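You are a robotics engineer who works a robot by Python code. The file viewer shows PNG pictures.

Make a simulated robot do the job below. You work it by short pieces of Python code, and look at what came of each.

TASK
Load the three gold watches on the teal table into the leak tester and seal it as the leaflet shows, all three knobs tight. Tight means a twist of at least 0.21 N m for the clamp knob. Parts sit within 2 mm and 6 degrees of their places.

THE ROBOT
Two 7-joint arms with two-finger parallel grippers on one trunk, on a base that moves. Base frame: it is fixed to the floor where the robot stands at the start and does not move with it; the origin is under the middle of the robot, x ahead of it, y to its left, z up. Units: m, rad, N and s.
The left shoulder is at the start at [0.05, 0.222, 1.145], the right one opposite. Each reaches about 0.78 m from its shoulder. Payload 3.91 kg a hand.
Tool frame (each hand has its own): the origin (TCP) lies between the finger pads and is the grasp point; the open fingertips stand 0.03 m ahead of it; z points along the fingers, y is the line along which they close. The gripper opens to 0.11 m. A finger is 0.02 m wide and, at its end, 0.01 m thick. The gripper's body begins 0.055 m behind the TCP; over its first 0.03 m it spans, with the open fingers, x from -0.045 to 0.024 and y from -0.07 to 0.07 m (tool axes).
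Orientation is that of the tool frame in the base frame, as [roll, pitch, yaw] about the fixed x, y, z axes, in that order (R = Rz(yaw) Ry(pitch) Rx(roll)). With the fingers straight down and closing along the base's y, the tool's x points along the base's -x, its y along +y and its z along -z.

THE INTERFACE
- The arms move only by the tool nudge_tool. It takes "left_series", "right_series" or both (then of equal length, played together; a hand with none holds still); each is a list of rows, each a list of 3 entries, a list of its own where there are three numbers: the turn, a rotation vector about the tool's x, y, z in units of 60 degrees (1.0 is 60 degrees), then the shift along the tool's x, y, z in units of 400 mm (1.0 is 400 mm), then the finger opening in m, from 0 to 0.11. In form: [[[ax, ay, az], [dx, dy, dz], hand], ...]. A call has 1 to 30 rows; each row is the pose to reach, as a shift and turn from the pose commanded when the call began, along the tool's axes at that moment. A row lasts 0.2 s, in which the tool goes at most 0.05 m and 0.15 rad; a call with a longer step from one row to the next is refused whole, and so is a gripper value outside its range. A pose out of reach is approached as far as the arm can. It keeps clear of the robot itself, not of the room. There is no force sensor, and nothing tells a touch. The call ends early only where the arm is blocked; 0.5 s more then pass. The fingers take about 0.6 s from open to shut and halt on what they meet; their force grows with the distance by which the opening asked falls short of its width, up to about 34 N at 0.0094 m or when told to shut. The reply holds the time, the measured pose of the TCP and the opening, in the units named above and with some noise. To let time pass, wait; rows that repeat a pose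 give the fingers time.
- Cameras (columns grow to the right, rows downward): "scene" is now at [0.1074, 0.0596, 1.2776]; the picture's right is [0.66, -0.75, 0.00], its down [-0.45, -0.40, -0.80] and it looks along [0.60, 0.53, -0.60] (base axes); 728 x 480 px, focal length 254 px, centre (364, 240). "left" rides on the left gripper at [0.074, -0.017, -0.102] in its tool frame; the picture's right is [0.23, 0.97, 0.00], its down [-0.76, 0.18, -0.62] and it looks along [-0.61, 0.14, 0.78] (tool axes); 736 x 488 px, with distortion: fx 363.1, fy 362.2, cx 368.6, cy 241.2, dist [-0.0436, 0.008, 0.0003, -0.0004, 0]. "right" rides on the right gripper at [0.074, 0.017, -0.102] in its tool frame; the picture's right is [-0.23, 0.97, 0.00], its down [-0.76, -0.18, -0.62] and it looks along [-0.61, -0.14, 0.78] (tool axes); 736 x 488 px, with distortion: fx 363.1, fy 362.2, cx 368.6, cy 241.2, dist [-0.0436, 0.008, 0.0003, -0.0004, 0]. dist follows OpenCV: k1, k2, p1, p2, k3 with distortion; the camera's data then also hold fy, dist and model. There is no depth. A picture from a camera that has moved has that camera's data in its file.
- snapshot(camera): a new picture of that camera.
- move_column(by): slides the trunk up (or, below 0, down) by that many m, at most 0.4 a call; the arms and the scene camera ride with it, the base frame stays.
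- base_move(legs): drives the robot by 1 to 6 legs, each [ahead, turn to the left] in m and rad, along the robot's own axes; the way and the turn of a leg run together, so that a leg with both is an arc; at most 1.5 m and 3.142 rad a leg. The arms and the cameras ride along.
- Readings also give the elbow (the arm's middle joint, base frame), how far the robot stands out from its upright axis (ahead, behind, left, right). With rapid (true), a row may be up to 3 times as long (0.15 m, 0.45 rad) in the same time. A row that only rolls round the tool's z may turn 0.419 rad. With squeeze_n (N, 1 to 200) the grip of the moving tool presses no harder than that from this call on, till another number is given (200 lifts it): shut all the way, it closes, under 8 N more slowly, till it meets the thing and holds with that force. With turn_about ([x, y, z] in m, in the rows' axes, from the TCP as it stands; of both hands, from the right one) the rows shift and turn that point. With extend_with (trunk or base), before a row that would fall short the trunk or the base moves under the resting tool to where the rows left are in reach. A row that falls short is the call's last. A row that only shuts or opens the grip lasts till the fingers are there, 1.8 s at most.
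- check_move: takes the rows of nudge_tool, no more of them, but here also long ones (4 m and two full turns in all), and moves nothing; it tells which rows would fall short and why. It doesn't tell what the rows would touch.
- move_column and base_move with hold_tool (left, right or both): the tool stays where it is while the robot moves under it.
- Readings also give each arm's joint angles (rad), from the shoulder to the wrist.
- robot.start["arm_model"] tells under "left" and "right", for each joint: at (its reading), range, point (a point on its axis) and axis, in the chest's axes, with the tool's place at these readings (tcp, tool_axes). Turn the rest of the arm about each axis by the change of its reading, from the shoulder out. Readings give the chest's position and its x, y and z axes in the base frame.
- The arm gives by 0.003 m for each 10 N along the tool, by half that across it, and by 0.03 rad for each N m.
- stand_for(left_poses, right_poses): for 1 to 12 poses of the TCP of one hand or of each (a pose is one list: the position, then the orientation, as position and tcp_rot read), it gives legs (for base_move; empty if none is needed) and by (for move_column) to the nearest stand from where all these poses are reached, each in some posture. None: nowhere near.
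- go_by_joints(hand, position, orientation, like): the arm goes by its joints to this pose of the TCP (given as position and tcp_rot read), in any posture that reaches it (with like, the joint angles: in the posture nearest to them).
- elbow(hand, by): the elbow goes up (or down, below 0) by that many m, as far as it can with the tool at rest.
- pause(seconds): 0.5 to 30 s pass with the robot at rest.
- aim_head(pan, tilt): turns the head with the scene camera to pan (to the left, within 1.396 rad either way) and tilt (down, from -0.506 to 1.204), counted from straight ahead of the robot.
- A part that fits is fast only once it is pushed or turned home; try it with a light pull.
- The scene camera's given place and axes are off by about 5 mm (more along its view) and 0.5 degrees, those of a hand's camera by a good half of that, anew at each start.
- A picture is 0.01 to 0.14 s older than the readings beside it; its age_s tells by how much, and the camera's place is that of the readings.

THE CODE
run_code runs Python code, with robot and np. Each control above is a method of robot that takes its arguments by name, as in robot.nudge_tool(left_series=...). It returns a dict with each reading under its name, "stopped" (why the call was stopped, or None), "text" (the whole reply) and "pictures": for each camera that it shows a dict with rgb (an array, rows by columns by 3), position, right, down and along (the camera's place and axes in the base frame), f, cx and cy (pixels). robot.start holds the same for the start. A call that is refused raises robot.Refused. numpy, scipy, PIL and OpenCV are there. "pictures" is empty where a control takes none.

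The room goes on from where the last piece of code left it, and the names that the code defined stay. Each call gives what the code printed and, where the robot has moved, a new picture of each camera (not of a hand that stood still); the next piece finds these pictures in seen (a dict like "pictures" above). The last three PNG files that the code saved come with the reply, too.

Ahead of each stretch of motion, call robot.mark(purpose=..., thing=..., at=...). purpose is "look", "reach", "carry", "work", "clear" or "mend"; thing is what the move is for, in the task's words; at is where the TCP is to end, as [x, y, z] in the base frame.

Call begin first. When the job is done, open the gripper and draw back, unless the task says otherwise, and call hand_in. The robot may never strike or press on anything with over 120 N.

Request:
begin()

```text
The code runs in /workdir/runs/start0.
t: 0.0
left_position: [0.1673, 0.2239, 1.1492]
left_tcp_rot: [3.141, 0.001, 3.14]
left_gripper_width: 0.1101
left_joint angles: [0.276, 2.117, 0.672, 2.485, -0.496, 1.616, -2.077]
left_elbow: [0.0201, 0.4687, 1.3074]
right_position: [0.2784, 0.0237, 1.0975]
right_tcp_rot: [3.14, 0.0, -3.141]
right_gripper_width: 0.1101
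right_joint angles: [1.703, 0.12, -1.187, 1.936, -1.292, 1.89, -1.257]
right_elbow: [0.3452, -0.2398, 1.1908]
trunk travel left (down, up): [-0.387, 0.096]
robot x, y, heading: [0.0036, 0.0019, -0.001]
stands out: [0.406, 0.293, 0.538, 0.304]
chest position: [0.0, 0.0, 1.1452]
chest axes: [[1.0, 0.0, 0.0], [0.0, 1.0, 0.0], [0.0, 0.0, 1.0]]
head pan, tilt: [0.723, 0.641]
at 0 s; pictures: scene, right, left
```

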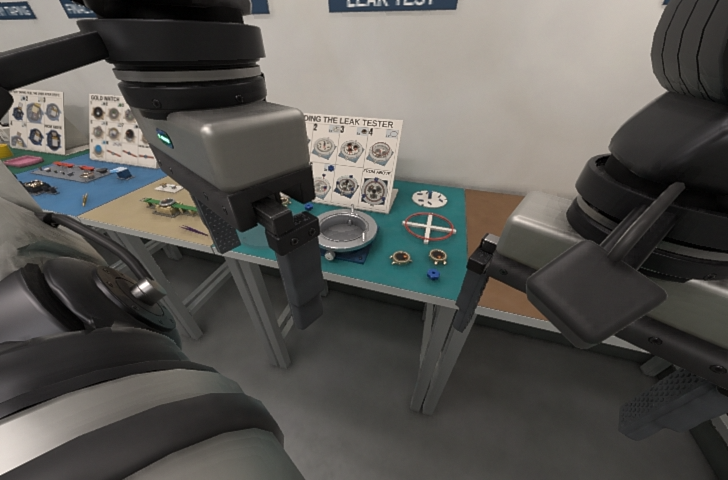

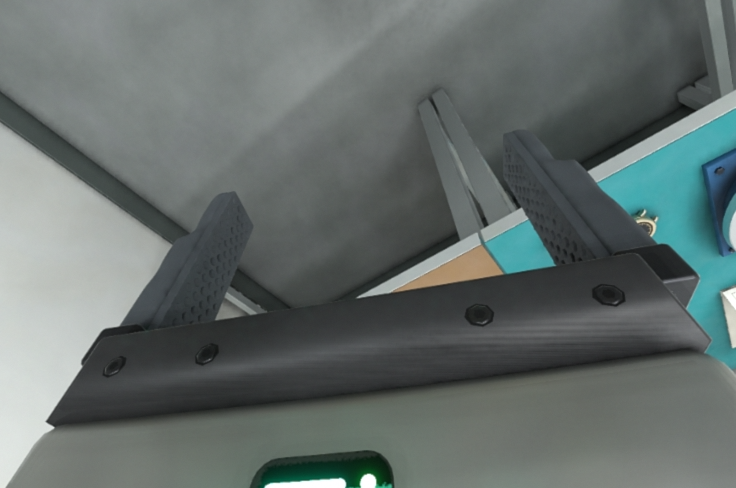

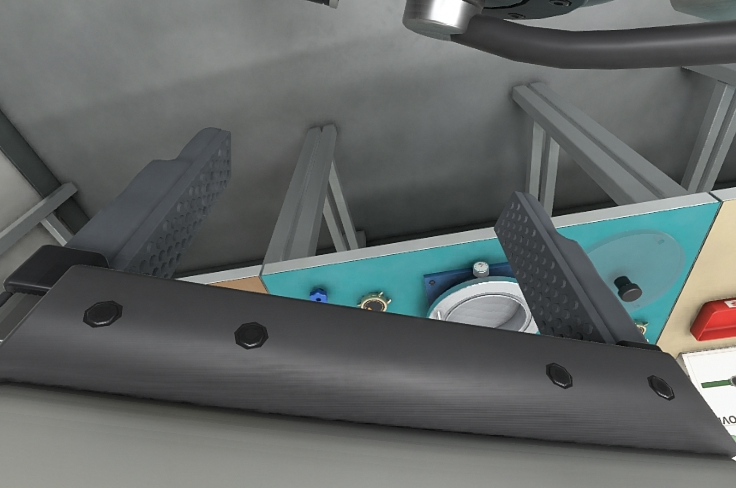

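```python
import numpy as np, cv2
from PIL import Image
s=robot.start
print(s.keys())
for k,v in s.items():
    if k not in('pictures','text'): print(k,v)
for c,p in s['pictures'].items():
    print(c,{k:v for k,v in p.items() if k!='rgb'})
im=s['pictures']['scene']['rgb']
Image.fromarray(im[100:320,280:490]).resize((210*5,220*5),Image.LANCZOS).save('a.png')
```

```text
dict_keys(['stopped', 'text', 't', 'left_position', 'left_tcp_rot', 'left_gripper_width', 'left_joint angles', 'left_elbow', 'right_position', 'right_tcp_rot', 'right_gripper_width', 'right_joint angles', 'right_elbow', 'trunk travel left (down, up)', 'robot x, y, heading', 'stands out', 'chest position', 'chest axes', 'head pan, tilt', 'pictures', 'arm_model'])
stopped None
t 0.0
left_position [0.1673, 0.2239, 1.1492]
left_tcp_rot [3.141, 0.001, 3.14]
left_gripper_width 0.1101
left_joint angles [0.276, 2.117, 0.672, 2.485, -0.496, 1.616, -2.077]
left_elbow [0.0201, 0.4687, 1.3074]
right_position [0.2784, 0.0237, 1.0975]
right_tcp_rot [3.14, 0.0, -3.141]
right_gripper_width 0.1101
right_joint angles [1.703, 0.12, -1.187, 1.936, -1.292, 1.89, -1.257]
right_elbow [0.3452, -0.2398, 1.1908]
trunk travel left (down, up) [-0.387, 0.096]
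robot x, y, heading [0.0036, 0.0019, -0.001]
stands out [0.406, 0.293, 0.538, 0.304]
chest position [0.0, 0.0, 1.1452]
chest axes [[1.0, 0.0, 0.0], [0.0, 1.0, 0.0], [0.0, 0.0, 1.0]]
head pan, tilt [0.723, 0.641]
arm_model {'left': {'at': [0.27559, 2.11708, 0.6716, 2.48483, -0.4948, 1.6167, -2.07712], 'range': [[-1.15192, 2.96706], [-0.40143, 2.56563], [-2.56563, 2.56563], [0.03491, 2.51327], [-2.86234, 2.86234], [-2.00713, 2.00713], [-3.00197, 3.00197]], 'point': [[0.05, 0.1578, 0.0], [0.05, 0.2222, 0.0], [0.0374, 0.2985, 0.0446], [0.0201, 0.47, 0.1633], [0.0726, 0.3948, 0.1852], [0.1673, 0.2236, 0.1943], [0.1673, 0.2236, 0.1393]], 'axis': [[0.0, -1.0, 0.0], [0.9623, 0.0, 0.2721], [0.1414, -0.8544, -0.5], [0.7808, 0.4067, -0.4743], [-0.4836, 0.8741, -0.0465], [0.875, 0.4841, 0.0], [-0.0003, 0.0005, 1.0]], 'slides': [False, False, False, False, False, False, False], 'tcp': [0.1673, 0.2235, 0.0043], 'tool_axes': [[-1.0, 0.0009, -0.0003], [0.0009, 1.0, -0.0005], [0.0003, -0.0005, -1.0]]}, 'right': {'at': [1.70414, 0.1206, -1.187, 1.93505, -1.29242, 1.89002, -1.25594], 'range': [[-1.15192, 2.96706], [-0.40143, 2.56563], [-2.56563, 2.56563], [0.03491, 2.51327], [-2.86234, 2.86234], [-2.00713, 2.00713], [-3.00197, 3.00197]], 'point': [[0.05, -0.1578, 0.0], [0.05, -0.2222, 0.0], [0.1378, -0.233, 0.0118], [0.344, -0.2396, 0.047], [0.3358, -0.1521, 0.0811], [0.2783, 0.0248, 0.1426], [0.2783, 0.0247, 0.0876]], 'axis': [[0.0, -1.0, 0.0], [0.133, 0.0, -0.9911], [0.9839, -0.1202, 0.132], [-0.1679, -0.3718, 0.913], [-0.2937, 0.903, 0.3137], [-0.9509, -0.3094, 0.0002], [-0.0001, -0.0003, -1.0]], 'slides': [False, False, False, False, False, False, False], 'tcp': [0.2782, 0.0247, -0.0474], 'tool_axes': [[-1.0, 0.0002, 0.0001], [0.0002, 1.0, -0.0003], [-0.0001, -0.0003, -1.0]]}}
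scene {'position': array([0.1074, 0.0596, 1.2776]), 'right': array([ 0.6616, -0.7498,  0.    ]), 'down': array([-0.448 , -0.3953, -0.8019]), 'along': array([ 0.6013,  0.5306, -0.5975]), 'f': 253.9, 'cx': 364.0, 'cy': 240.0, 'age_s': 0.05}
right {'position': array([0.2045, 0.0419, 1.2006]), 'right': array([ 2.288e-01,  9.735e-01, -3.000e-04]), 'down': array([ 0.7612, -0.1787,  0.6235]), 'along': array([ 0.6069, -0.1429, -0.7819]), 'f': 363.1, 'cx': 368.6, 'cy': 241.2, 'fy': 362.2, 'dist': array([-0.0436,  0.008 ,  0.0003, -0.0004,  0.    ]), 'model': 'radial', 'age_s': 0.036}
left {'position': array([0.0932, 0.207 , 1.2528]), 'right': array([-2.270e-01,  9.739e-01,  4.000e-04]), 'down': array([0.7619, 0.1773, 0.623 ]), 'along': array([ 0.6067,  0.1417, -0.7822]), 'f': 363.1, 'cx': 368.6, 'cy': 241.2, 'fy': 362.2, 'dist': array([-0.0436,  0.008 ,  0.0003, -0.0004,  0.    ]), 'model': 'radial', 'age_s': 0.036}
at 0 s; pictures: a.png
```

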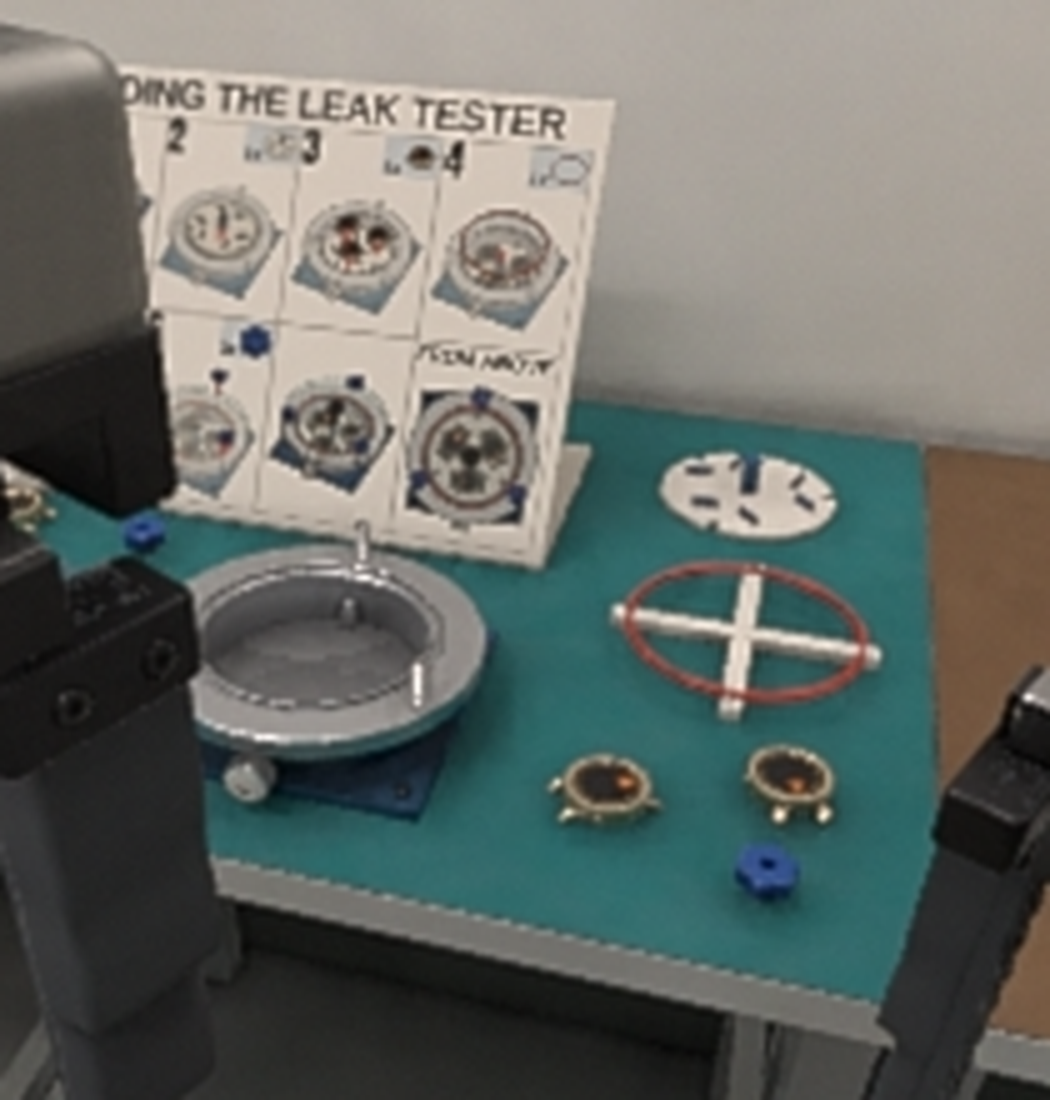

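```python
from scipy.spatial.transform import Rotation as Ro
def ray(p,u,v):
    if 'dist' in p:
        K=np.array([[p['f'],0,p['cx']],[0,p['fy'],p['cy']],[0,0,1]])
        x,y=cv2.undistortPoints(np.array([[[u,v]]],float),K,np.array(p['dist'],float))[0,0]
    else:
        x=(u-p['cx'])/p['f'];y=(v-p['cy'])/p['f']
    d=x*np.array(p['right'])+y*np.array(p['down'])+np.array(p['along'])
    return np.array(p['position']),d/np.linalg.norm(d)
def onz(p,u,v,z):
    o,d=ray(p,u,v);return o+d*(z-o[2])/d[2]
def tri(obs):
    A=np.zeros((3,3));b=np.zeros(3);rs=[]
    for p,u,v in obs:
        o,d=ray(p,u,v);M=np.eye(3)-np.outer(d,d);A+=M;b+=M@o;rs.append((o,M))
    X=np.linalg.solve(A,b)
    return X,[float(np.linalg.norm(M@(X-o))) for o,M in rs]
def proj(p,X):
    X=np.atleast_2d(np.array(X,float))-np.array(p['position'])
    c=np.stack([X@np.array(p['right']),X@np.array(p['down']),X@np.array(p['along'])],1)
    x=c[:,0]/c[:,2];y=c[:,1]/c[:,2]
    if 'dist' in p:
        k1,k2,p1,p2,k3=p['dist'];r2=x*x+y*y;f=1+k1*r2+k2*r2*r2+k3*r2**3
        x,y=x*f+2*p1*x*y+p2*(r2+2*x*x),y*f+p1*(r2+2*y*y)+2*p2*x*y
        return np.stack([p['f']*x+p['cx'],p['fy']*y+p['cy']],1)
    return np.stack([p['f']*x+p['cx'],p['f']*y+p['cy']],1)
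def crop(p,x0,y0,x1,y1,k,name,grid=False):
    im=p['rgb'] if isinstance(p,dict) else p
    c=Image.fromarray(im[y0:y1,x0:x1]).resize(((x1-x0)*k,(y1-y0)*k),Image.BICUBIC)
    if grid:
        from PIL import ImageDraw
        d=ImageDraw.Draw(c)
        g=grid if grid is not True else 20
        for x in range(-(-x0//g)*g,x1,g):
            d.line([((x-x0+.5)*k,0),((x-x0+.5)*k,8)],fill=(255,255,0));d.text(((x-x0+.5)*k+2,8),str(x),fill=(255,255,0))
        for y in range(-(-y0//g)*g,y1,g):
            d.line([(0,(y-y0+.5)*k),(8,(y-y0+.5)*k)],fill=(255,255,0));d.text((10,(y-y0+.5)*k-4),str(y),fill=(255,255,0))
    c.save(name)
P=s['pictures'];S=P['scene'];L=P['left'];Rr=P['right']
print(tri([(S,433.5,274),(L,318,296)]))
print(tri([(S,330,256),(L,481,269)]))
print(tri([(S,455.5,300),(L,262,275),(Rr,483,244)]))
for n,(u,v) in dict(fr=(455.5,300),br=(465,189),fl=(213,247),tester=(344,228),leafR=(388,213),tray=(429,199),ring=(429,227)).items():
    print(n,onz(S,u,v,0.76))
crop(S,0,80,240,260,5,'a.png')
crop(L,400,180,736,400,4,'b.png')
```

```text
(array([0.55081421, 0.22720934, 0.84001661]), [0.0035626692016534453, 0.0035626692016536526])
(array([0.4301086 , 0.46542709, 0.84138191]), [0.0027776869770887226, 0.0027776869770887763])
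(array([0.5168664 , 0.13447212, 0.84185286]), [0.01784759871069602, 0.0008130146709675167, 0.01737876657541639])
fr [0.5900491  0.16941658 0.76      ]
br [1.23939965 0.42931904 0.76      ]
fl [0.27069776 0.86625025 0.76      ]
tester [0.63495117 0.622287   0.76      ]
leafR [0.82634454 0.56662659 0.76      ]
tray [1.03974576 0.50472781 0.76      ]
ring [0.84561486 0.39343473 0.76      ]
at 0 s; pictures: a.png, b.png
```

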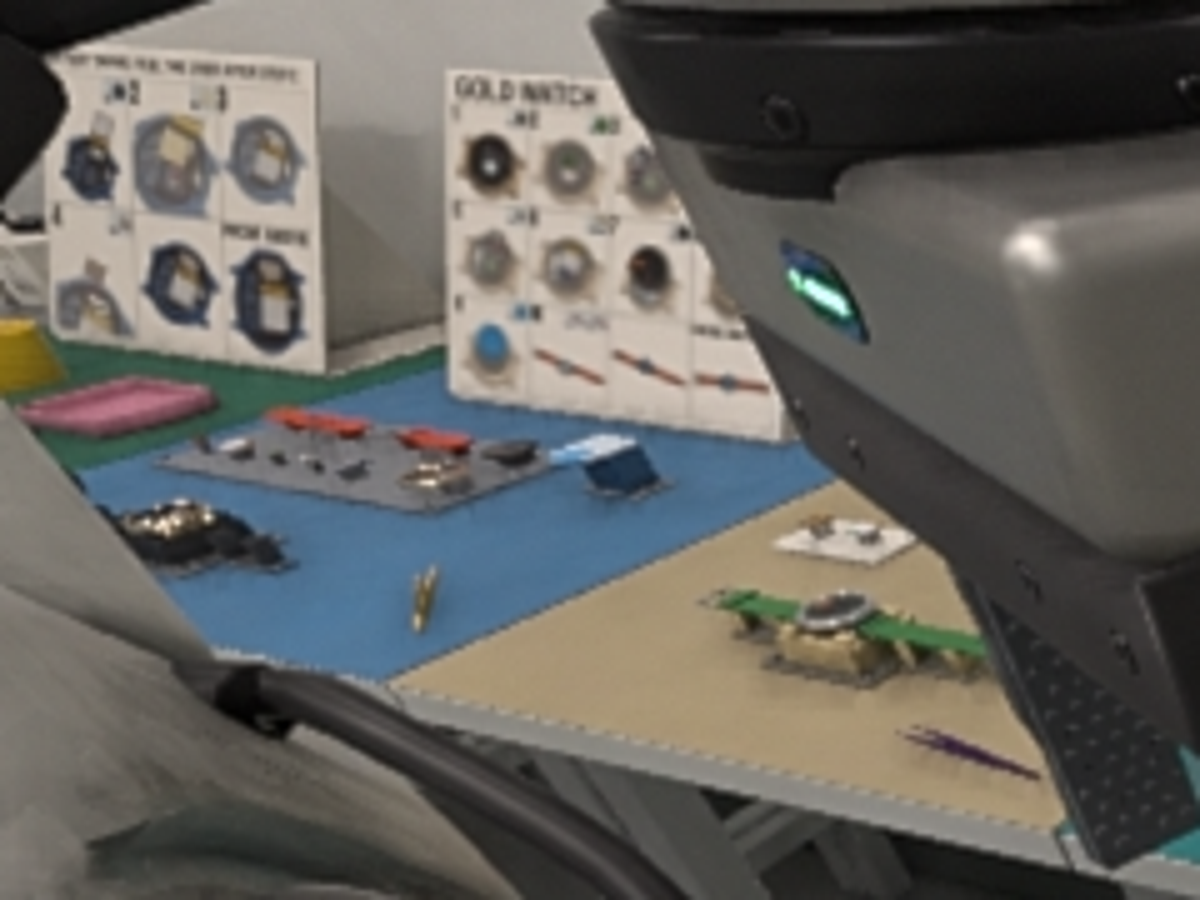

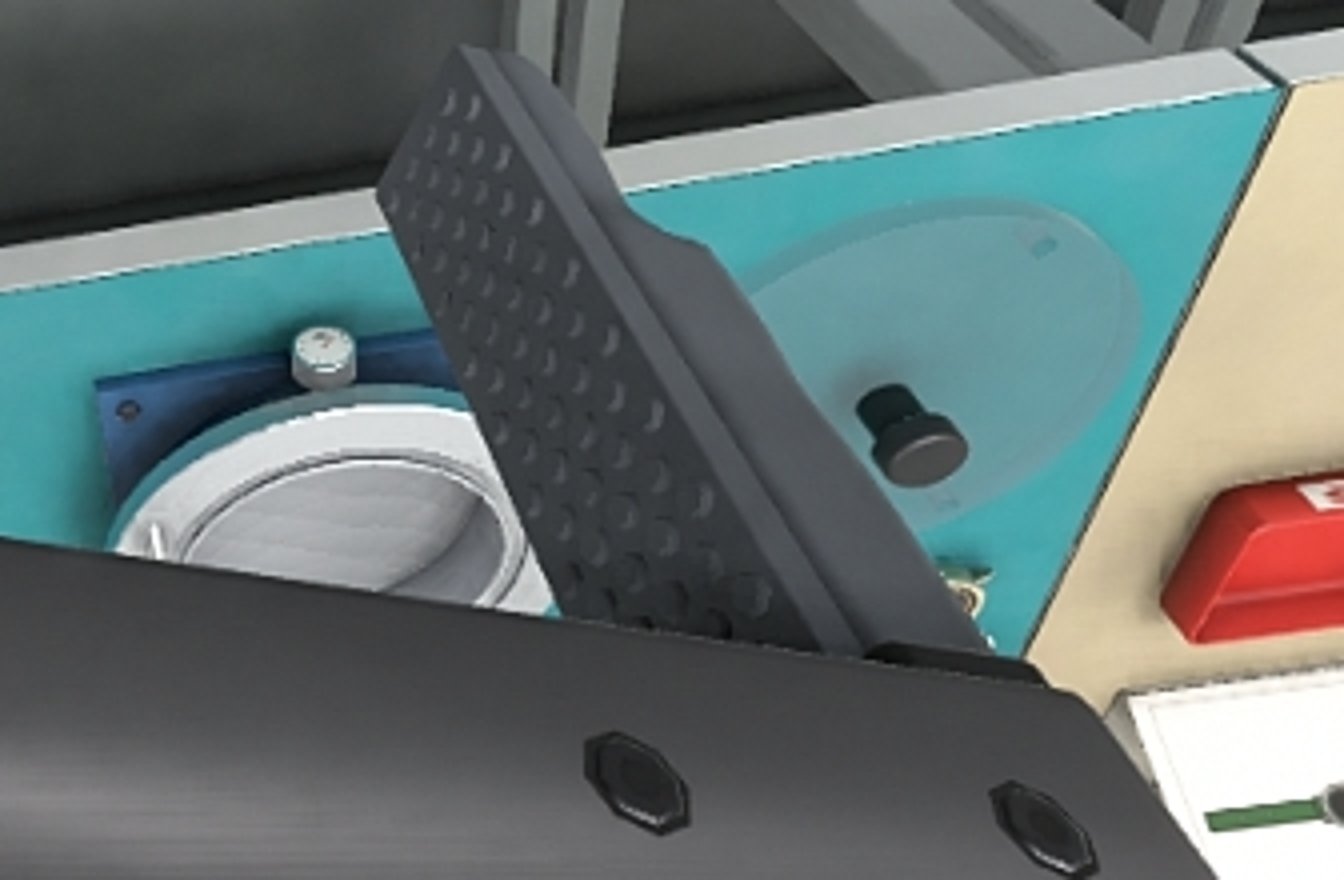

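```python
zt=0.826
for n,(u,v) in dict(fr=(455.5,300),br=(465,189),fl=(213,247),e1=(323,272.5),tester=(344,233),leafR=(388,213),leafL=(312,202),tray=(429,199),ring=(429,227),w1=(401,258),w2=(438,257),k2=(308.5,207),w3=(283,200)).items():
    print(n,onz(S,u,v,zt).round(3))
for n,(u,v) in dict(fr=(262,275),fl=(720.5,201.5),lid=(622,281),w3=(640,330),side=(657,345)).items():
    print('L',n,onz(L,u,v,zt).round(3))
for n,(u,v) in dict(fr=(483,244),e=(735,110),side=(505,273)).items():
    print('R',n,onz(Rr,u,v,zt).round(3))
```

```text
fr [0.529 0.155 0.826]
br [1.095 0.382 0.826]
fl [0.25  0.763 0.826]
e1 [0.389 0.447 0.826]
tester [0.548 0.531 0.826]
leafR [0.735 0.502 0.826]
leafL [0.611 0.763 0.826]
tray [0.921 0.448 0.826]
ring [0.751 0.351 0.826]
w1 [0.567 0.331 0.826]
w2 [0.637 0.258 0.826]
k2 [0.579 0.742 0.826]
w3 [0.549 0.857 0.826]
L fr [0.532 0.131 0.826]
L fl [0.239 0.759 0.826]
L lid [0.411 0.72  0.826]
L w3 [0.519 0.844 0.826]
L side [0.554 0.914 0.826]
R fr [0.535 0.121 0.826]
R e [0.41  0.392 0.826]
R side [0.596 0.15  0.826]
at 0 s; pictures: none, as the robot has not moved
```

```python
th=np.arctan2(0.294,0.629);T0=np.array([0.386,0.445]);eu=np.array([np.cos(th),np.sin(th)]);ev=np.array([-np.sin(th),np.cos(th)])
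print(th)
def W(u,v,z): return np.array([*(T0+u*eu+v*ev),z])
def UV(p): d=np.array(p[:2])-T0; return np.array([d@eu,d@ev,*p[2:]])
def pose(u,v,z,yaw=0): return [*map(float,W(u,v,z)),np.pi,0,float(np.pi+th+yaw)]
def ends(legs,st=(0.0036,0.0019,-0.001)):
    x,y,h=st
    for a,t in legs:
        if abs(t)<1e-6: x+=a*np.cos(h);y+=a*np.sin(h)
        else: x+=a/t*(np.sin(h+t)-np.sin(h));y+=-a/t*(np.cos(h+t)-np.cos(h))
        h+=t
    return x,y,h
for Lp,Rp in [([pose(.14,.24,.87),pose(.32,.3,.85),pose(.16,0,.9)],[pose(.486,-.224,.86),pose(.16,0,.9),pose(.057,-.267,.85)]),
              ([pose(.14,.24,.87),pose(.32,.3,.85),pose(.16,0,.9)],[pose(.3,-.224,.86),pose(.16,0,.9),pose(.057,-.267,.85)]),
              (None,[pose(.486,-.224,.86),pose(.16,0,.9)])]:
    try:
        r=robot.stand_for(left_poses=Lp,right_poses=Rp) if Lp else robot.stand_for(right_poses=Rp)
        print(r)
        if r and r.get('legs') is not None:
            e=ends(r['legs']);print(e,UV(e[:2]))
    except Exception as e: print('E',e)
crop(S,200,230,480,430,4,'a.png')
```

```text
0.4372362261264642
{'stopped': None, 'text': 'legs: None\nby: None', 'legs': None, 'by': None, 'pictures': {}}
{'stopped': None, 'text': 'legs: [[0.0, 1.03], [0.4373, 0.0], [0.0, -0.768]]\nby: 0.0', 'legs': [[0.0, 1.03], [0.4373, 0.0], [0.0, -0.768]], 'by': 0.0, 'pictures': {}}
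(np.float64(0.22910506512571974), np.float64(0.3765715302803843), 0.2610000000000001) [-0.17111027  0.00444408]
{'stopped': None, 'text': 'legs: [[0.0, 0.927], [0.375, 0.0], [0.0, 0.12]]\nby: -0.1', 'legs': [[0.0, 0.927], [0.375, 0.0], [0.0, 0.12]], 'by': -0.1, 'pictures': {}}
(np.float64(0.22898837656302978), np.float64(0.30160832439270335), 1.046) [-0.2029582  -0.06341758]
at 0 s; pictures: scene, a.png
```

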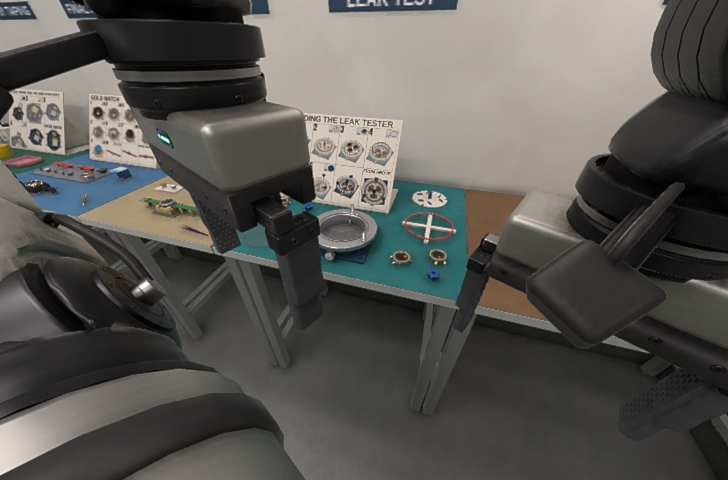

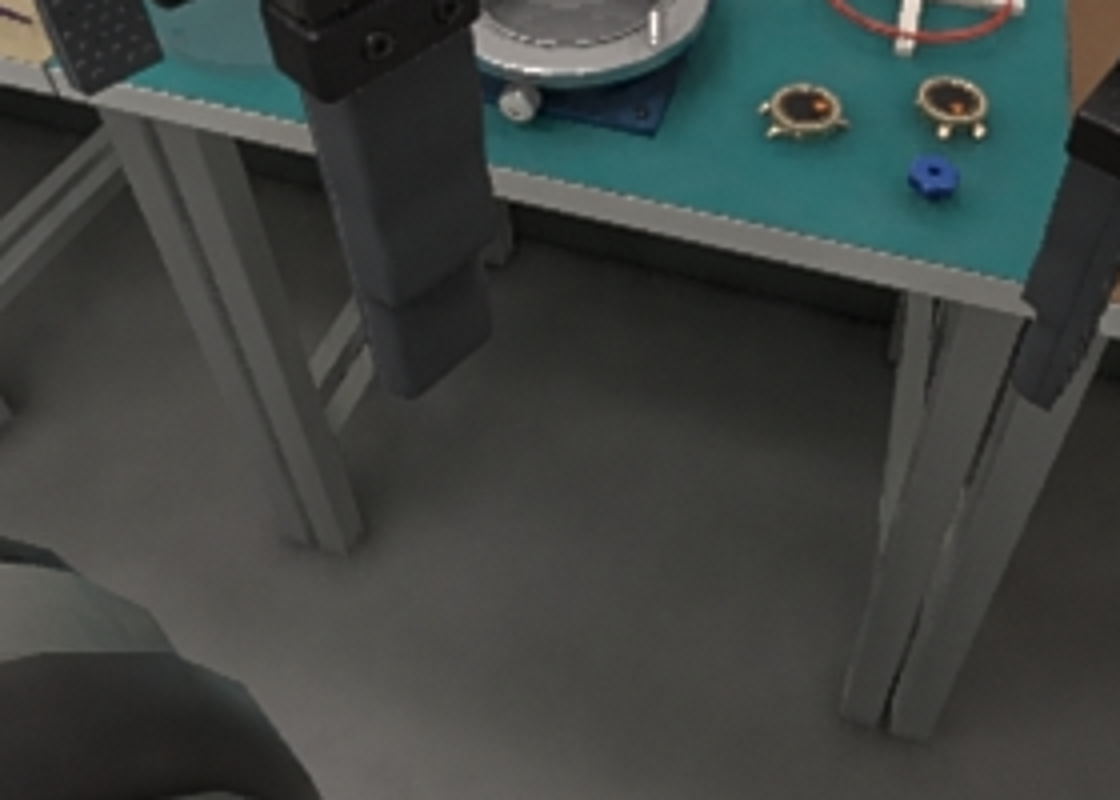

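```python
AM=s['arm_model']
def fk(side,q,full=False):
    m=AM[side];Rm=np.eye(3);t=np.zeros(3);pts=[];axs=[]
    for i in range(7):
        a=np.array(m['axis'][i]);a=a/np.linalg.norm(a);p=np.array(m['point'][i])
        pts.append(Rm@p+t);axs.append(Rm@a)
        Ri=Ro.from_rotvec(a*(q[i]-m['at'][i])).as_matrix()
        t=Rm@(p-Ri@p)+t;Rm=Rm@Ri
    P_=Rm@np.array(m['tcp'])+t;Rt=Rm@np.array(m['tool_axes']).T
    return (P_,Rt,np.array(pts),np.array(axs)) if full else (P_,Rt)
def ik(side,Pt,Rt,q0,it=150,marg=0.03):
    q=np.array(q0,float);rg=np.array(AM[side]['range'])
    for k in range(it):
        P_,R_,pts,axs=fk(side,q,True)
        e=np.r_[Pt-P_,0.2*Ro.from_matrix(Rt@R_.T).as_rotvec()]
        if np.linalg.norm(e)<2e-4:break
        J=np.vstack([np.cross(axs,P_-pts).T,0.2*axs.T])
        free=np.ones(7)
        for _ in range(3):
            Jf=J*free
            dq=Jf.T@np.linalg.solve(Jf@Jf.T+2e-4*np.eye(6),e)
            bad=((q+dq<rg[:,0]+marg)&(dq<0)&(q<=rg[:,0]+marg+1e-6))|((q+dq>rg[:,1]-marg)&(dq>0)&(q>=rg[:,1]-marg-1e-6))
            if not bad.any():break
            free[bad]=0
        dq*=min(1,0.25/max(1e-9,abs(dq).max()))
        q=np.clip(q+dq,rg[:,0]+marg,rg[:,1]-marg)
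    return q,np.linalg.norm(e)
def Rdown(yaw=0,tilt=0):
    # yaw about vertical from the standard pose; tilt>0: fingers lean away from the camera side (forward)
    return (Ro.from_euler('z',yaw)*Ro.from_euler('y',-tilt)*Ro.from_euler('xyz',[np.pi,0,np.pi])).as_matrix()
print(Rdown(0,0.3).round(2))
for ub in(-0.17,-0.2):
  for hz in (1.145,1.08):
    for tilt in (0,0.2,0.35,0.5):
        q,e=ik('right',np.array([0.486-ub,-0.224,0.85-hz]),Rdown(0,tilt),[1.2,0.3,-0.8,1.2,-1,1.5,-1])
        print(ub,hz,tilt,q.round(2),round(e,4))
for u in (0.36,0.40,0.43,0.45):
    r=robot.stand_for(left_poses=[pose(u,.222,.87)],right_poses=[pose(u,-.222,.87)])
    if r['legs'] is not None:
        e=ends(r['legs']);print(u,r['by'],e[2]-th,UV(e[:2]))
    else: print(u,None)
```

```text
[[-0.96  0.    0.3 ]
 [ 0.    1.    0.  ]
 [-0.3   0.   -0.96]]
-0.17 1.145 0 [ 1.39  0.05 -1.54  0.09 -1.6   1.35 -2.97] 0.025
-0.17 1.145 0.2 [ 1.34  0.23 -1.38  0.47 -1.84  1.24 -2.89] 0.0001
-0.17 1.145 0.35 [ 1.28  0.4  -1.37  0.82 -1.98  1.13 -2.69] 0.0
-0.17 1.145 0.5 [ 1.23  0.5  -1.37  1.02 -2.12  1.02 -2.54] 0.0001
-0.17 1.08 0 [ 1.51  0.15 -1.6   0.3  -1.57  1.45 -2.97] 0.0167
-0.17 1.08 0.2 [ 1.44  0.3  -1.38  0.62 -1.83  1.36 -2.83] 0.0
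-0.17 1.08 0.35 [ 1.38  0.44 -1.35  0.91 -1.95  1.26 -2.67] 0.0001
-0.17 1.08 0.5 [ 1.33  0.54 -1.34  1.11 -2.08  1.15 -2.53] 0.0
-0.2 1.145 0 [ 1.4   0.17 -1.59  0.35 -1.59  1.28 -2.89] 0.0514
-0.2 1.145 0.2 [ 1.39  0.13 -1.65  0.27 -1.57  1.12 -2.97] 0.0173
-0.2 1.145 0.35 [ 1.33  0.19 -1.38  0.38 -1.87  1.07 -2.93] 0.0001
-0.2 1.145 0.5 [ 1.27  0.36 -1.39  0.75 -2.03  0.96 -2.68] 0.0001
-0.2 1.08 0 [ 1.52  0.16 -1.73  0.31 -1.43  1.39 -2.89] 0.0489
-0.2 1.08 0.2 [ 1.5   0.15 -1.63  0.3  -1.57  1.25 -2.97] 0.0113
-0.2 1.08 0.35 [ 1.43  0.28 -1.39  0.57 -1.87  1.2  -2.84] 0.0
-0.2 1.08 0.5 [ 1.37  0.42 -1.37  0.86 -2.01  1.09 -2.66] 0.0
0.36 -0.1 0.08576377387353595 [-0.17111027  0.00444408]
0.4 -0.1 0.08576377387353595 [-0.17111027  0.00444408]
0.43 None
0.45 None
at 0 s; pictures: scene
```

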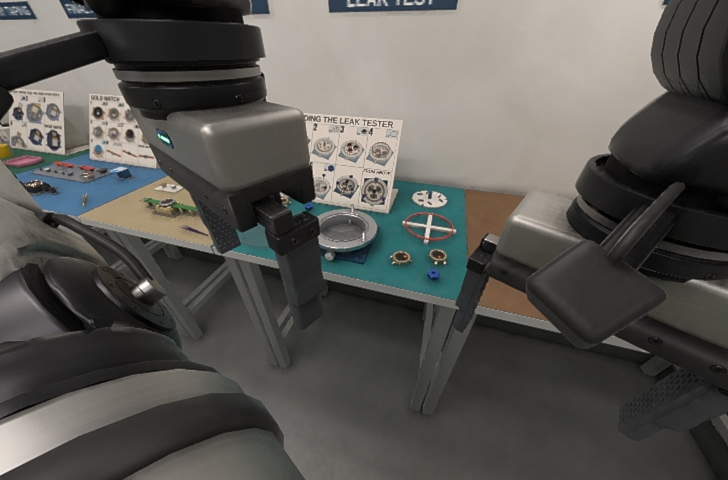

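```python
x0,y0,h0=s['robot x, y, heading']
G=W(-0.18,0.0,0);hd=th+0.12
b=np.arctan2(G[1]-y0,G[0]-x0);dist=np.hypot(G[0]-x0,G[1]-y0)
legs=[[0,float(b-h0)],[float(dist),0],[0,float(hd-b)]];print(legs)
at=G+Ro.from_euler('z',hd).apply([0.275,0.022,1.0975])
robot.mark(purpose='reach',thing='the leak tester on the teal table',at=[float(a) for a in at])
r=robot.base_move(legs=legs);print(r['text'])
r=robot.aim_head(pan=-0.12,tilt=0.75);print(r['text'])
```

```text
[[0, 1.032972358209369], [0.4274447665863996, 0], [0, -0.474736132082905]]
t: 6.7
left_position: [0.237, 0.6427, 1.1496]
left_tcp_rot: [3.141, 0.001, -2.578]
left_gripper_width: 0.1101
left_joint angles: [0.276, 2.117, 0.672, 2.485, -0.494, 1.616, -2.077]
left_elbow: [-0.0211, 0.7717, 1.3074]
right_position: [0.4365, 0.535, 1.0981]
right_tcp_rot: [3.141, -0.001, -2.579]
right_gripper_width: 0.1101
right_joint angles: [1.703, 0.119, -1.187, 1.934, -1.293, 1.89, -1.257]
right_elbow: [0.6323, 0.3504, 1.1914]
trunk travel left (down, up): [-0.387, 0.096]
robot x, y, heading: [0.2168, 0.3658, 0.564]
stands out: [0.405, 0.293, 0.538, 0.304]
chest position: [0.2169, 0.3653, 1.145]
chest axes: [[0.845, 0.5347, 0.0001], [-0.5347, 0.845, -0.0002], [-0.0002, 0.0002, 1.0]]
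head pan, tilt: [0.723, 0.641]
t: 8.2
left_position: [0.2373, 0.6425, 1.1496]
left_tcp_rot: [3.141, 0.001, -2.58]
left_gripper_width: 0.1101
left_joint angles: [0.276, 2.117, 0.672, 2.485, -0.496, 1.616, -2.077]
left_elbow: [-0.0182, 0.7724, 1.308]
right_position: [0.4368, 0.5347, 1.0982]
right_tcp_rot: [3.141, -0.001, -2.579]
right_gripper_width: 0.1101
right_joint angles: [1.703, 0.119, -1.187, 1.934, -1.293, 1.89, -1.257]
right_elbow: [0.6323, 0.3504, 1.1914]
trunk travel left (down, up): [-0.387, 0.096]
robot x, y, heading: [0.2168, 0.3658, 0.564]
stands out: [0.406, 0.293, 0.538, 0.304]
chest position: [0.2171, 0.3652, 1.145]
chest axes: [[0.8453, 0.5343, 0.0], [-0.5343, 0.8453, 0.0], [0.0, 0.0, 1.0]]
head pan, tilt: [-0.122, 0.752]
at 8 s; pictures: scene, right, left
```

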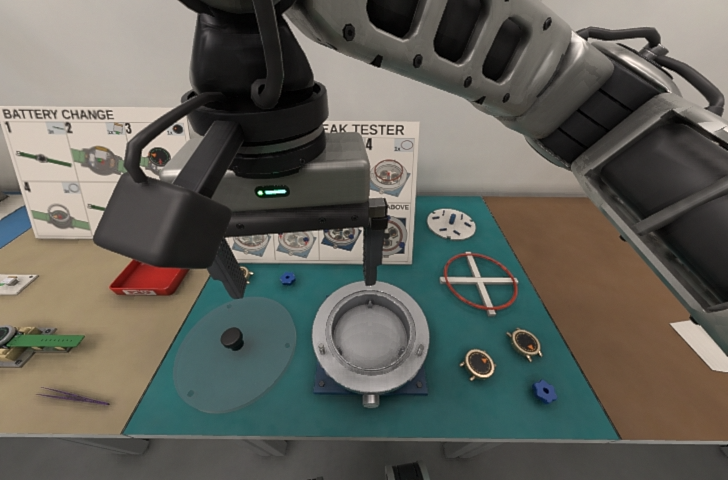

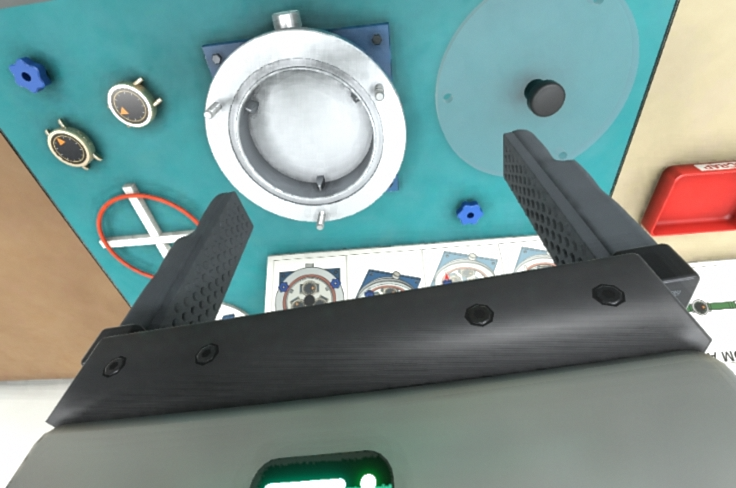

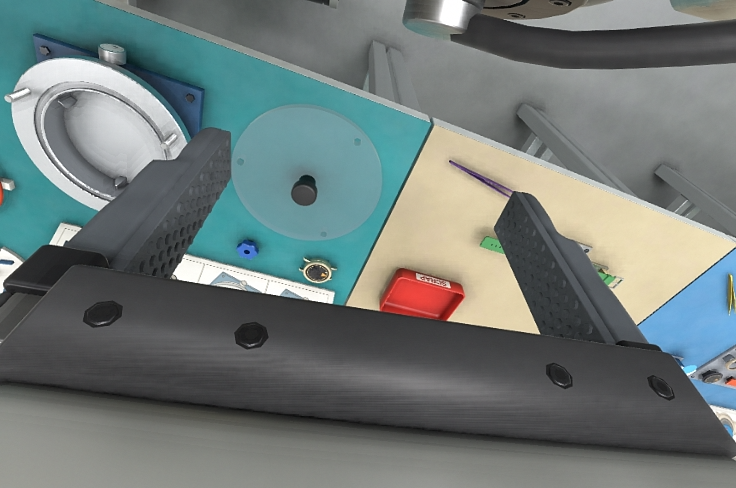

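```python
P1=dict(seen);S1,L1,R1=P1['scene'],P1['left'],P1['right']
crop(S1,160,180,400,440,5,'a.png',True)
crop(S1,380,180,620,440,5,'b.png',True)
crop(R1,180,0,440,250,5,'c.png',True)
```

```text
at 8 s; pictures: a.png, b.png, c.png
```

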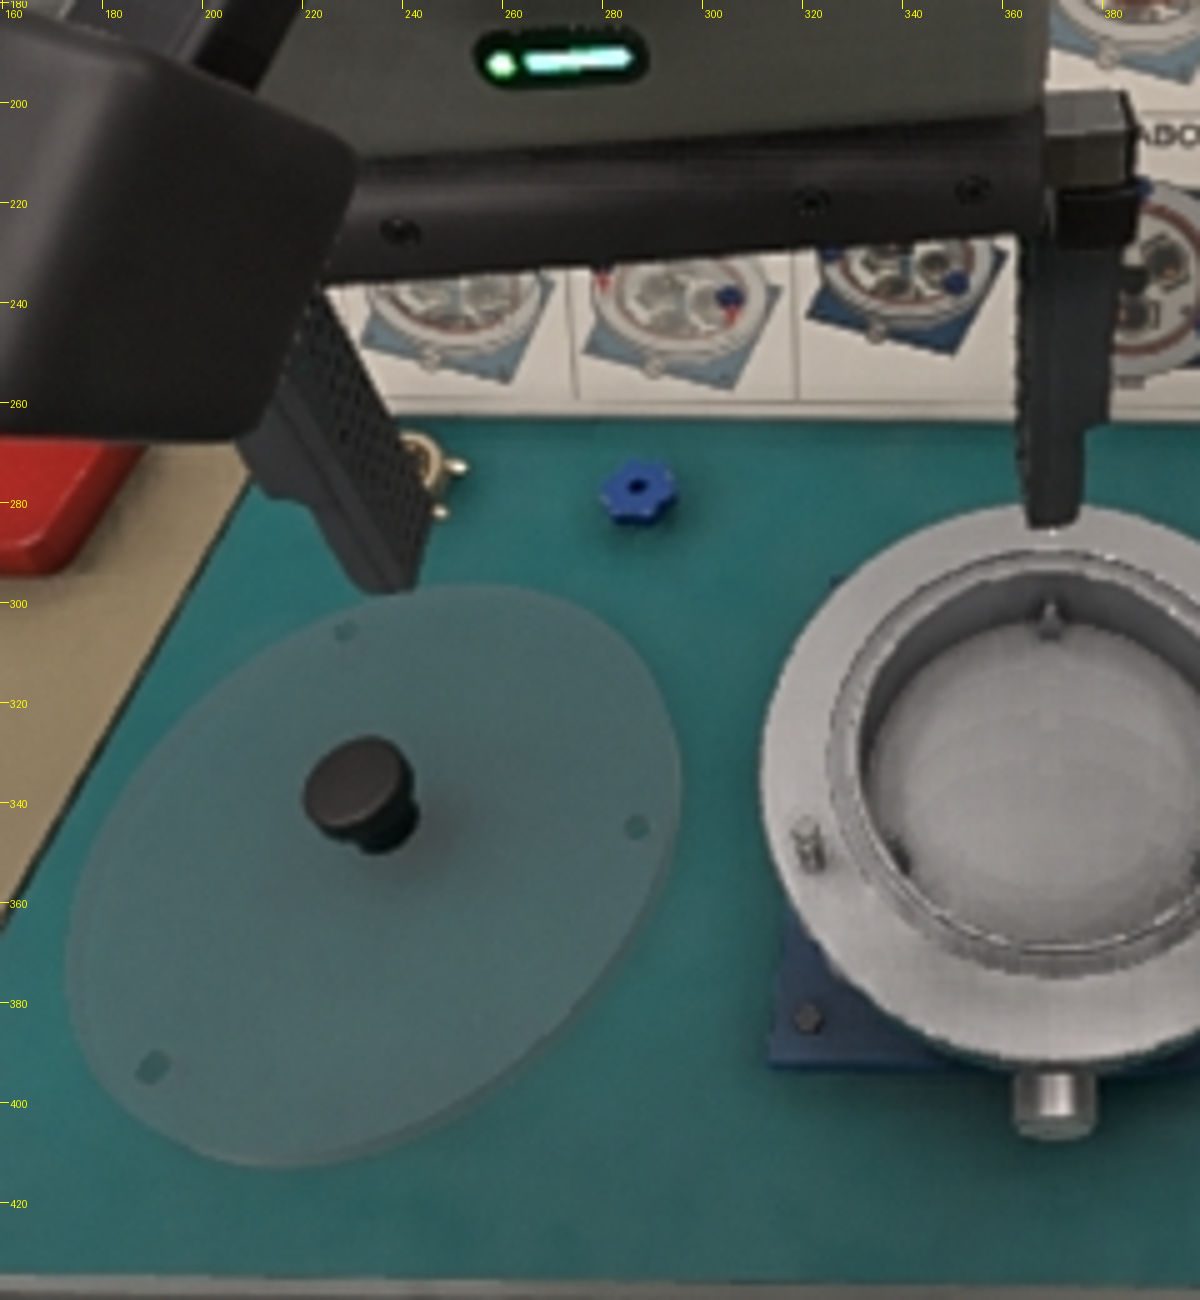

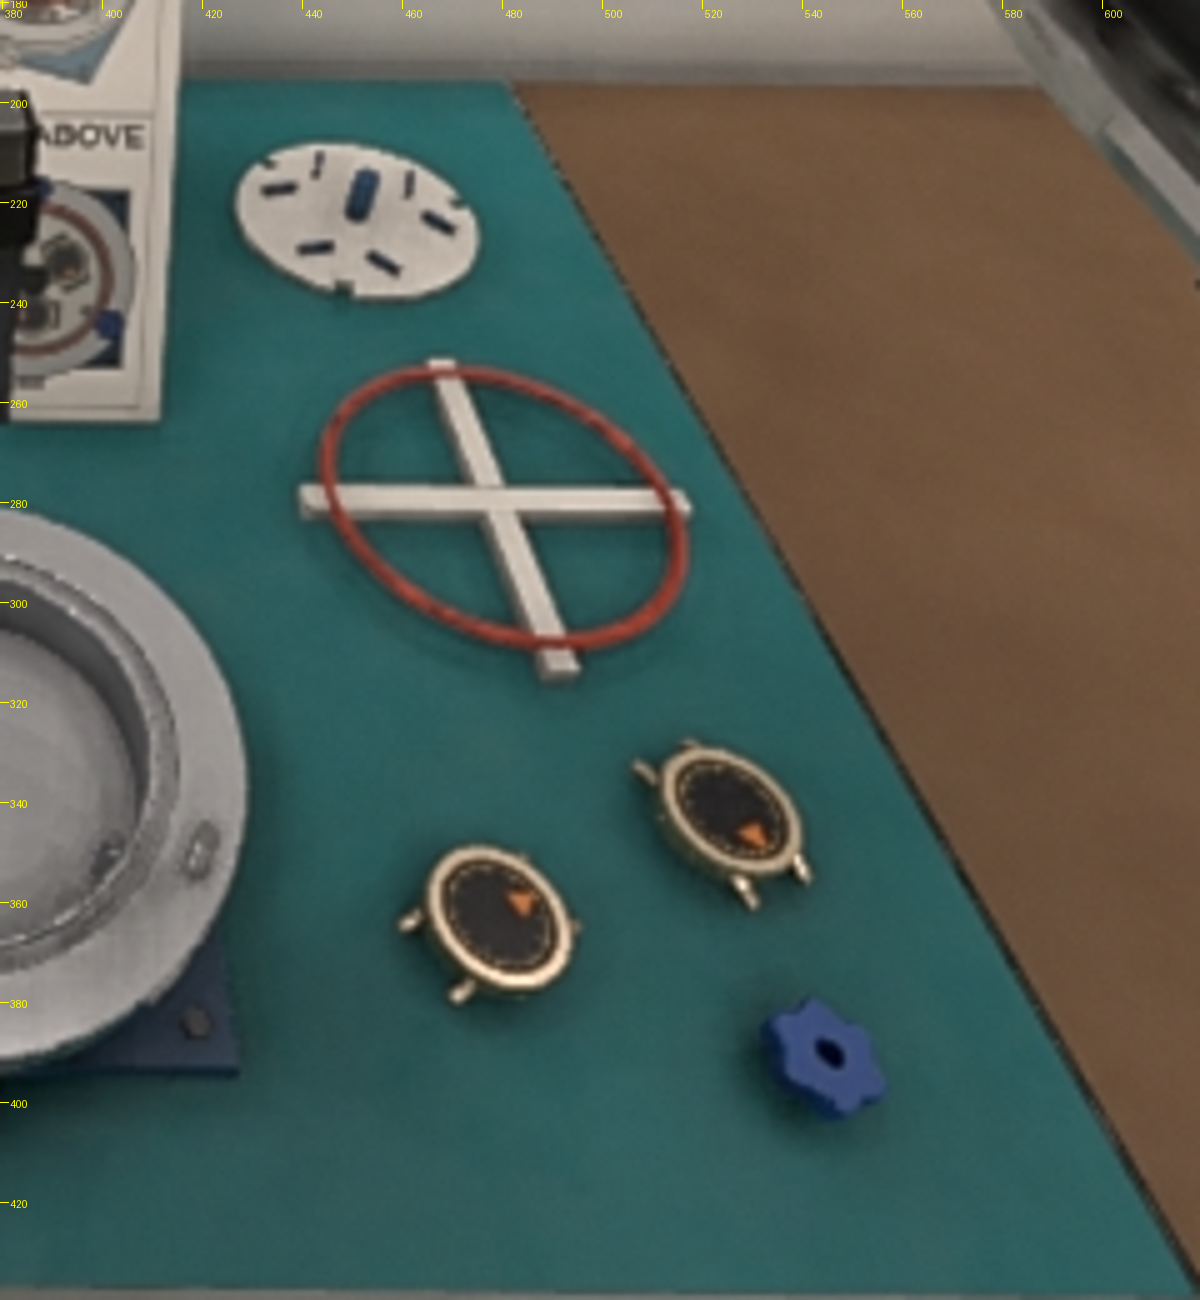

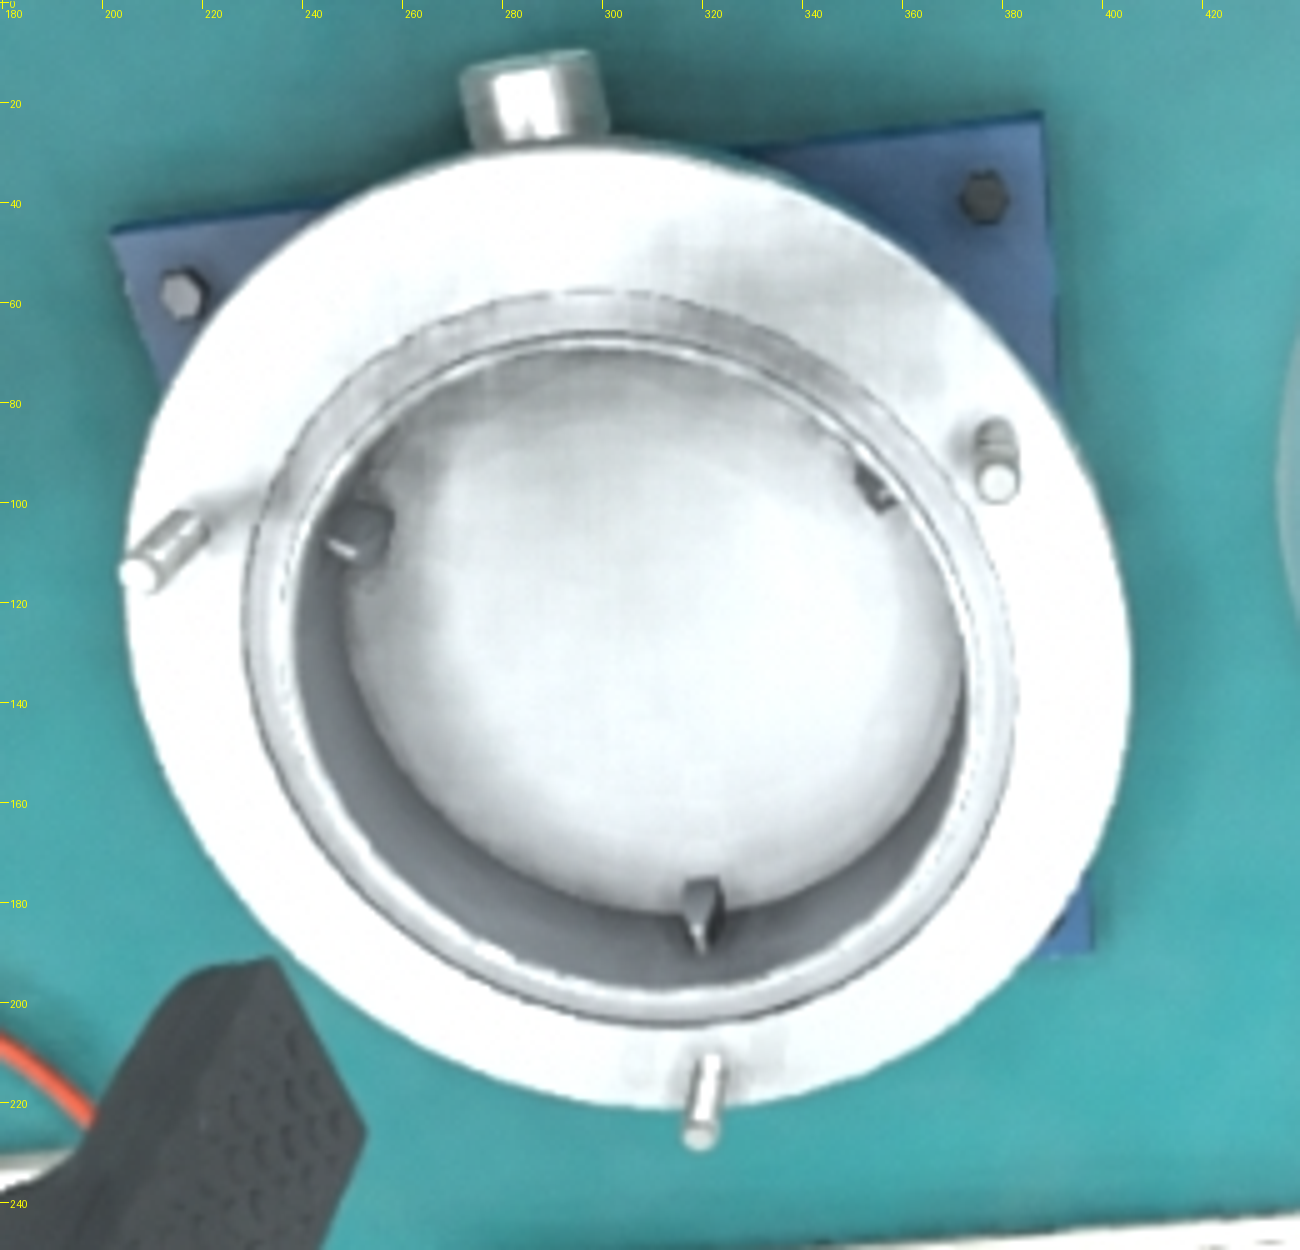

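```python
def c2(x,y,x0,y0,k): return (x0+x/k-0.5,y0+y/k-0.5)
A=lambda x,y:c2(x,y,160,180,5);B=lambda x,y:c2(x,y,380,180,5);C=lambda x,y:c2(x,y,180,0,5)
pts={'boltFL':[(S1,*A(808,1018)),(R1,*C(985,199)),(L1,191.5,98)],
'boltFR':[(S1,*B(197,1024)),(R1,*C(181,295)),(L1,44.5,50)],
'plateFL':[(S1,*A(768,1062)),(R1,*C(1043,120)),(L1,204,89)],
'plateFR':[(S1,*B(238,1070)),(R1,*C(108,237)),(L1,33,35)],
'studL':[(S1,*A(805,828)),(R1,*C(997,483))],
'studR':[(S1,*B(205,833)),(R1,*C(138,576)),(L1,8,99)],
'k1':[(S1,*B(829,1053)),(R1,27.5,77)],
'k2':[(S1,*A(638,486)),(R1,469.5,214),(L1,247,251)],
'lidknob':[(S1,*A(357,785)),(R1,547.5,99),(L1,304,194)],
'h1':[(S1,*A(637,827)),(R1,448.5,99),(L1,241,161.5)],
'h2':[(S1,*A(345,631)),(R1,563,156),(L1,323.5,234)],
'w1':[(S1,*B(500,917)),(R1,131,105)],
'w2':[(S1,*B(731,808)),(R1,69,149)],
'cross':[(S1,*B(494,496)),(R1,159,239)],
'cornerFL':[(S1,124,434),(L1,433,125)],
}
for n,o in pts.items():
    X,e=tri(o);print(n,X.round(4),UV(X).round(4),np.round(e,4))
crop(L1,0,20,260,240,5,'a.png',True)
crop(L1,200,80,480,330,5,'b.png',True)
crop(R1,250,230,560,330,4,'c.png',True)
```

```text
boltFL [0.4194 0.5383 0.8333] [0.0698 0.0704 0.8333] [0.0041 0.0026 0.0025]
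boltFR [0.4812 0.4015 0.8388] [ 0.0678 -0.0797  0.8388] [0.0031 0.0009 0.0024]
plateFL [0.4043 0.5438 0.8276] [0.0584 0.0817 0.8276] [0.0049 0.0021 0.0036]
plateFR [0.4758 0.3868 0.8361] [ 0.0568 -0.0908  0.8361] [0.0025 0.0006 0.0021]
studL [0.4422 0.5439 0.9227] [0.0928 0.0658 0.9227] [0.0007 0.0007]
studR [0.5086 0.4173 0.9016] [ 0.0993 -0.077   0.9016] [0.0026 0.0012 0.0015]
k1 [0.5535 0.2306 0.8438] [ 0.0609 -0.2652  0.8438] [0.0017 0.0017]
k2 [0.5606 0.7103 0.8406] [0.2705 0.1663 0.8406] [0.0066 0.0052 0.0022]
lidknob [0.4088 0.7011 0.8644] [0.1291 0.2224 0.8644] [0.0045 0.0033 0.0019]
h1 [0.4454 0.6233 0.8353] [0.1293 0.1364 0.8353] [0.004  0.0025 0.0023]
h2 [0.4589 0.7729 0.8345] [0.2049 0.2662 0.8345] [0.0057 0.0041 0.0024]
w1 [0.5523 0.3243 0.8423] [ 0.0996 -0.1797  0.8423] [0.0025 0.0025]
w2 [0.6233 0.2576 0.8434] [ 0.1356 -0.2703  0.8434] [0.0025 0.0025]
cross [0.7301 0.3476 0.8387] [ 0.2704 -0.234   0.8387] [0.0049 0.0049]
cornerFL [0.2464 0.7651 0.8144] [0.0091 0.3491 0.8144] [0.0024 0.0024]
at 8 s; pictures: a.png, b.png, c.png
```

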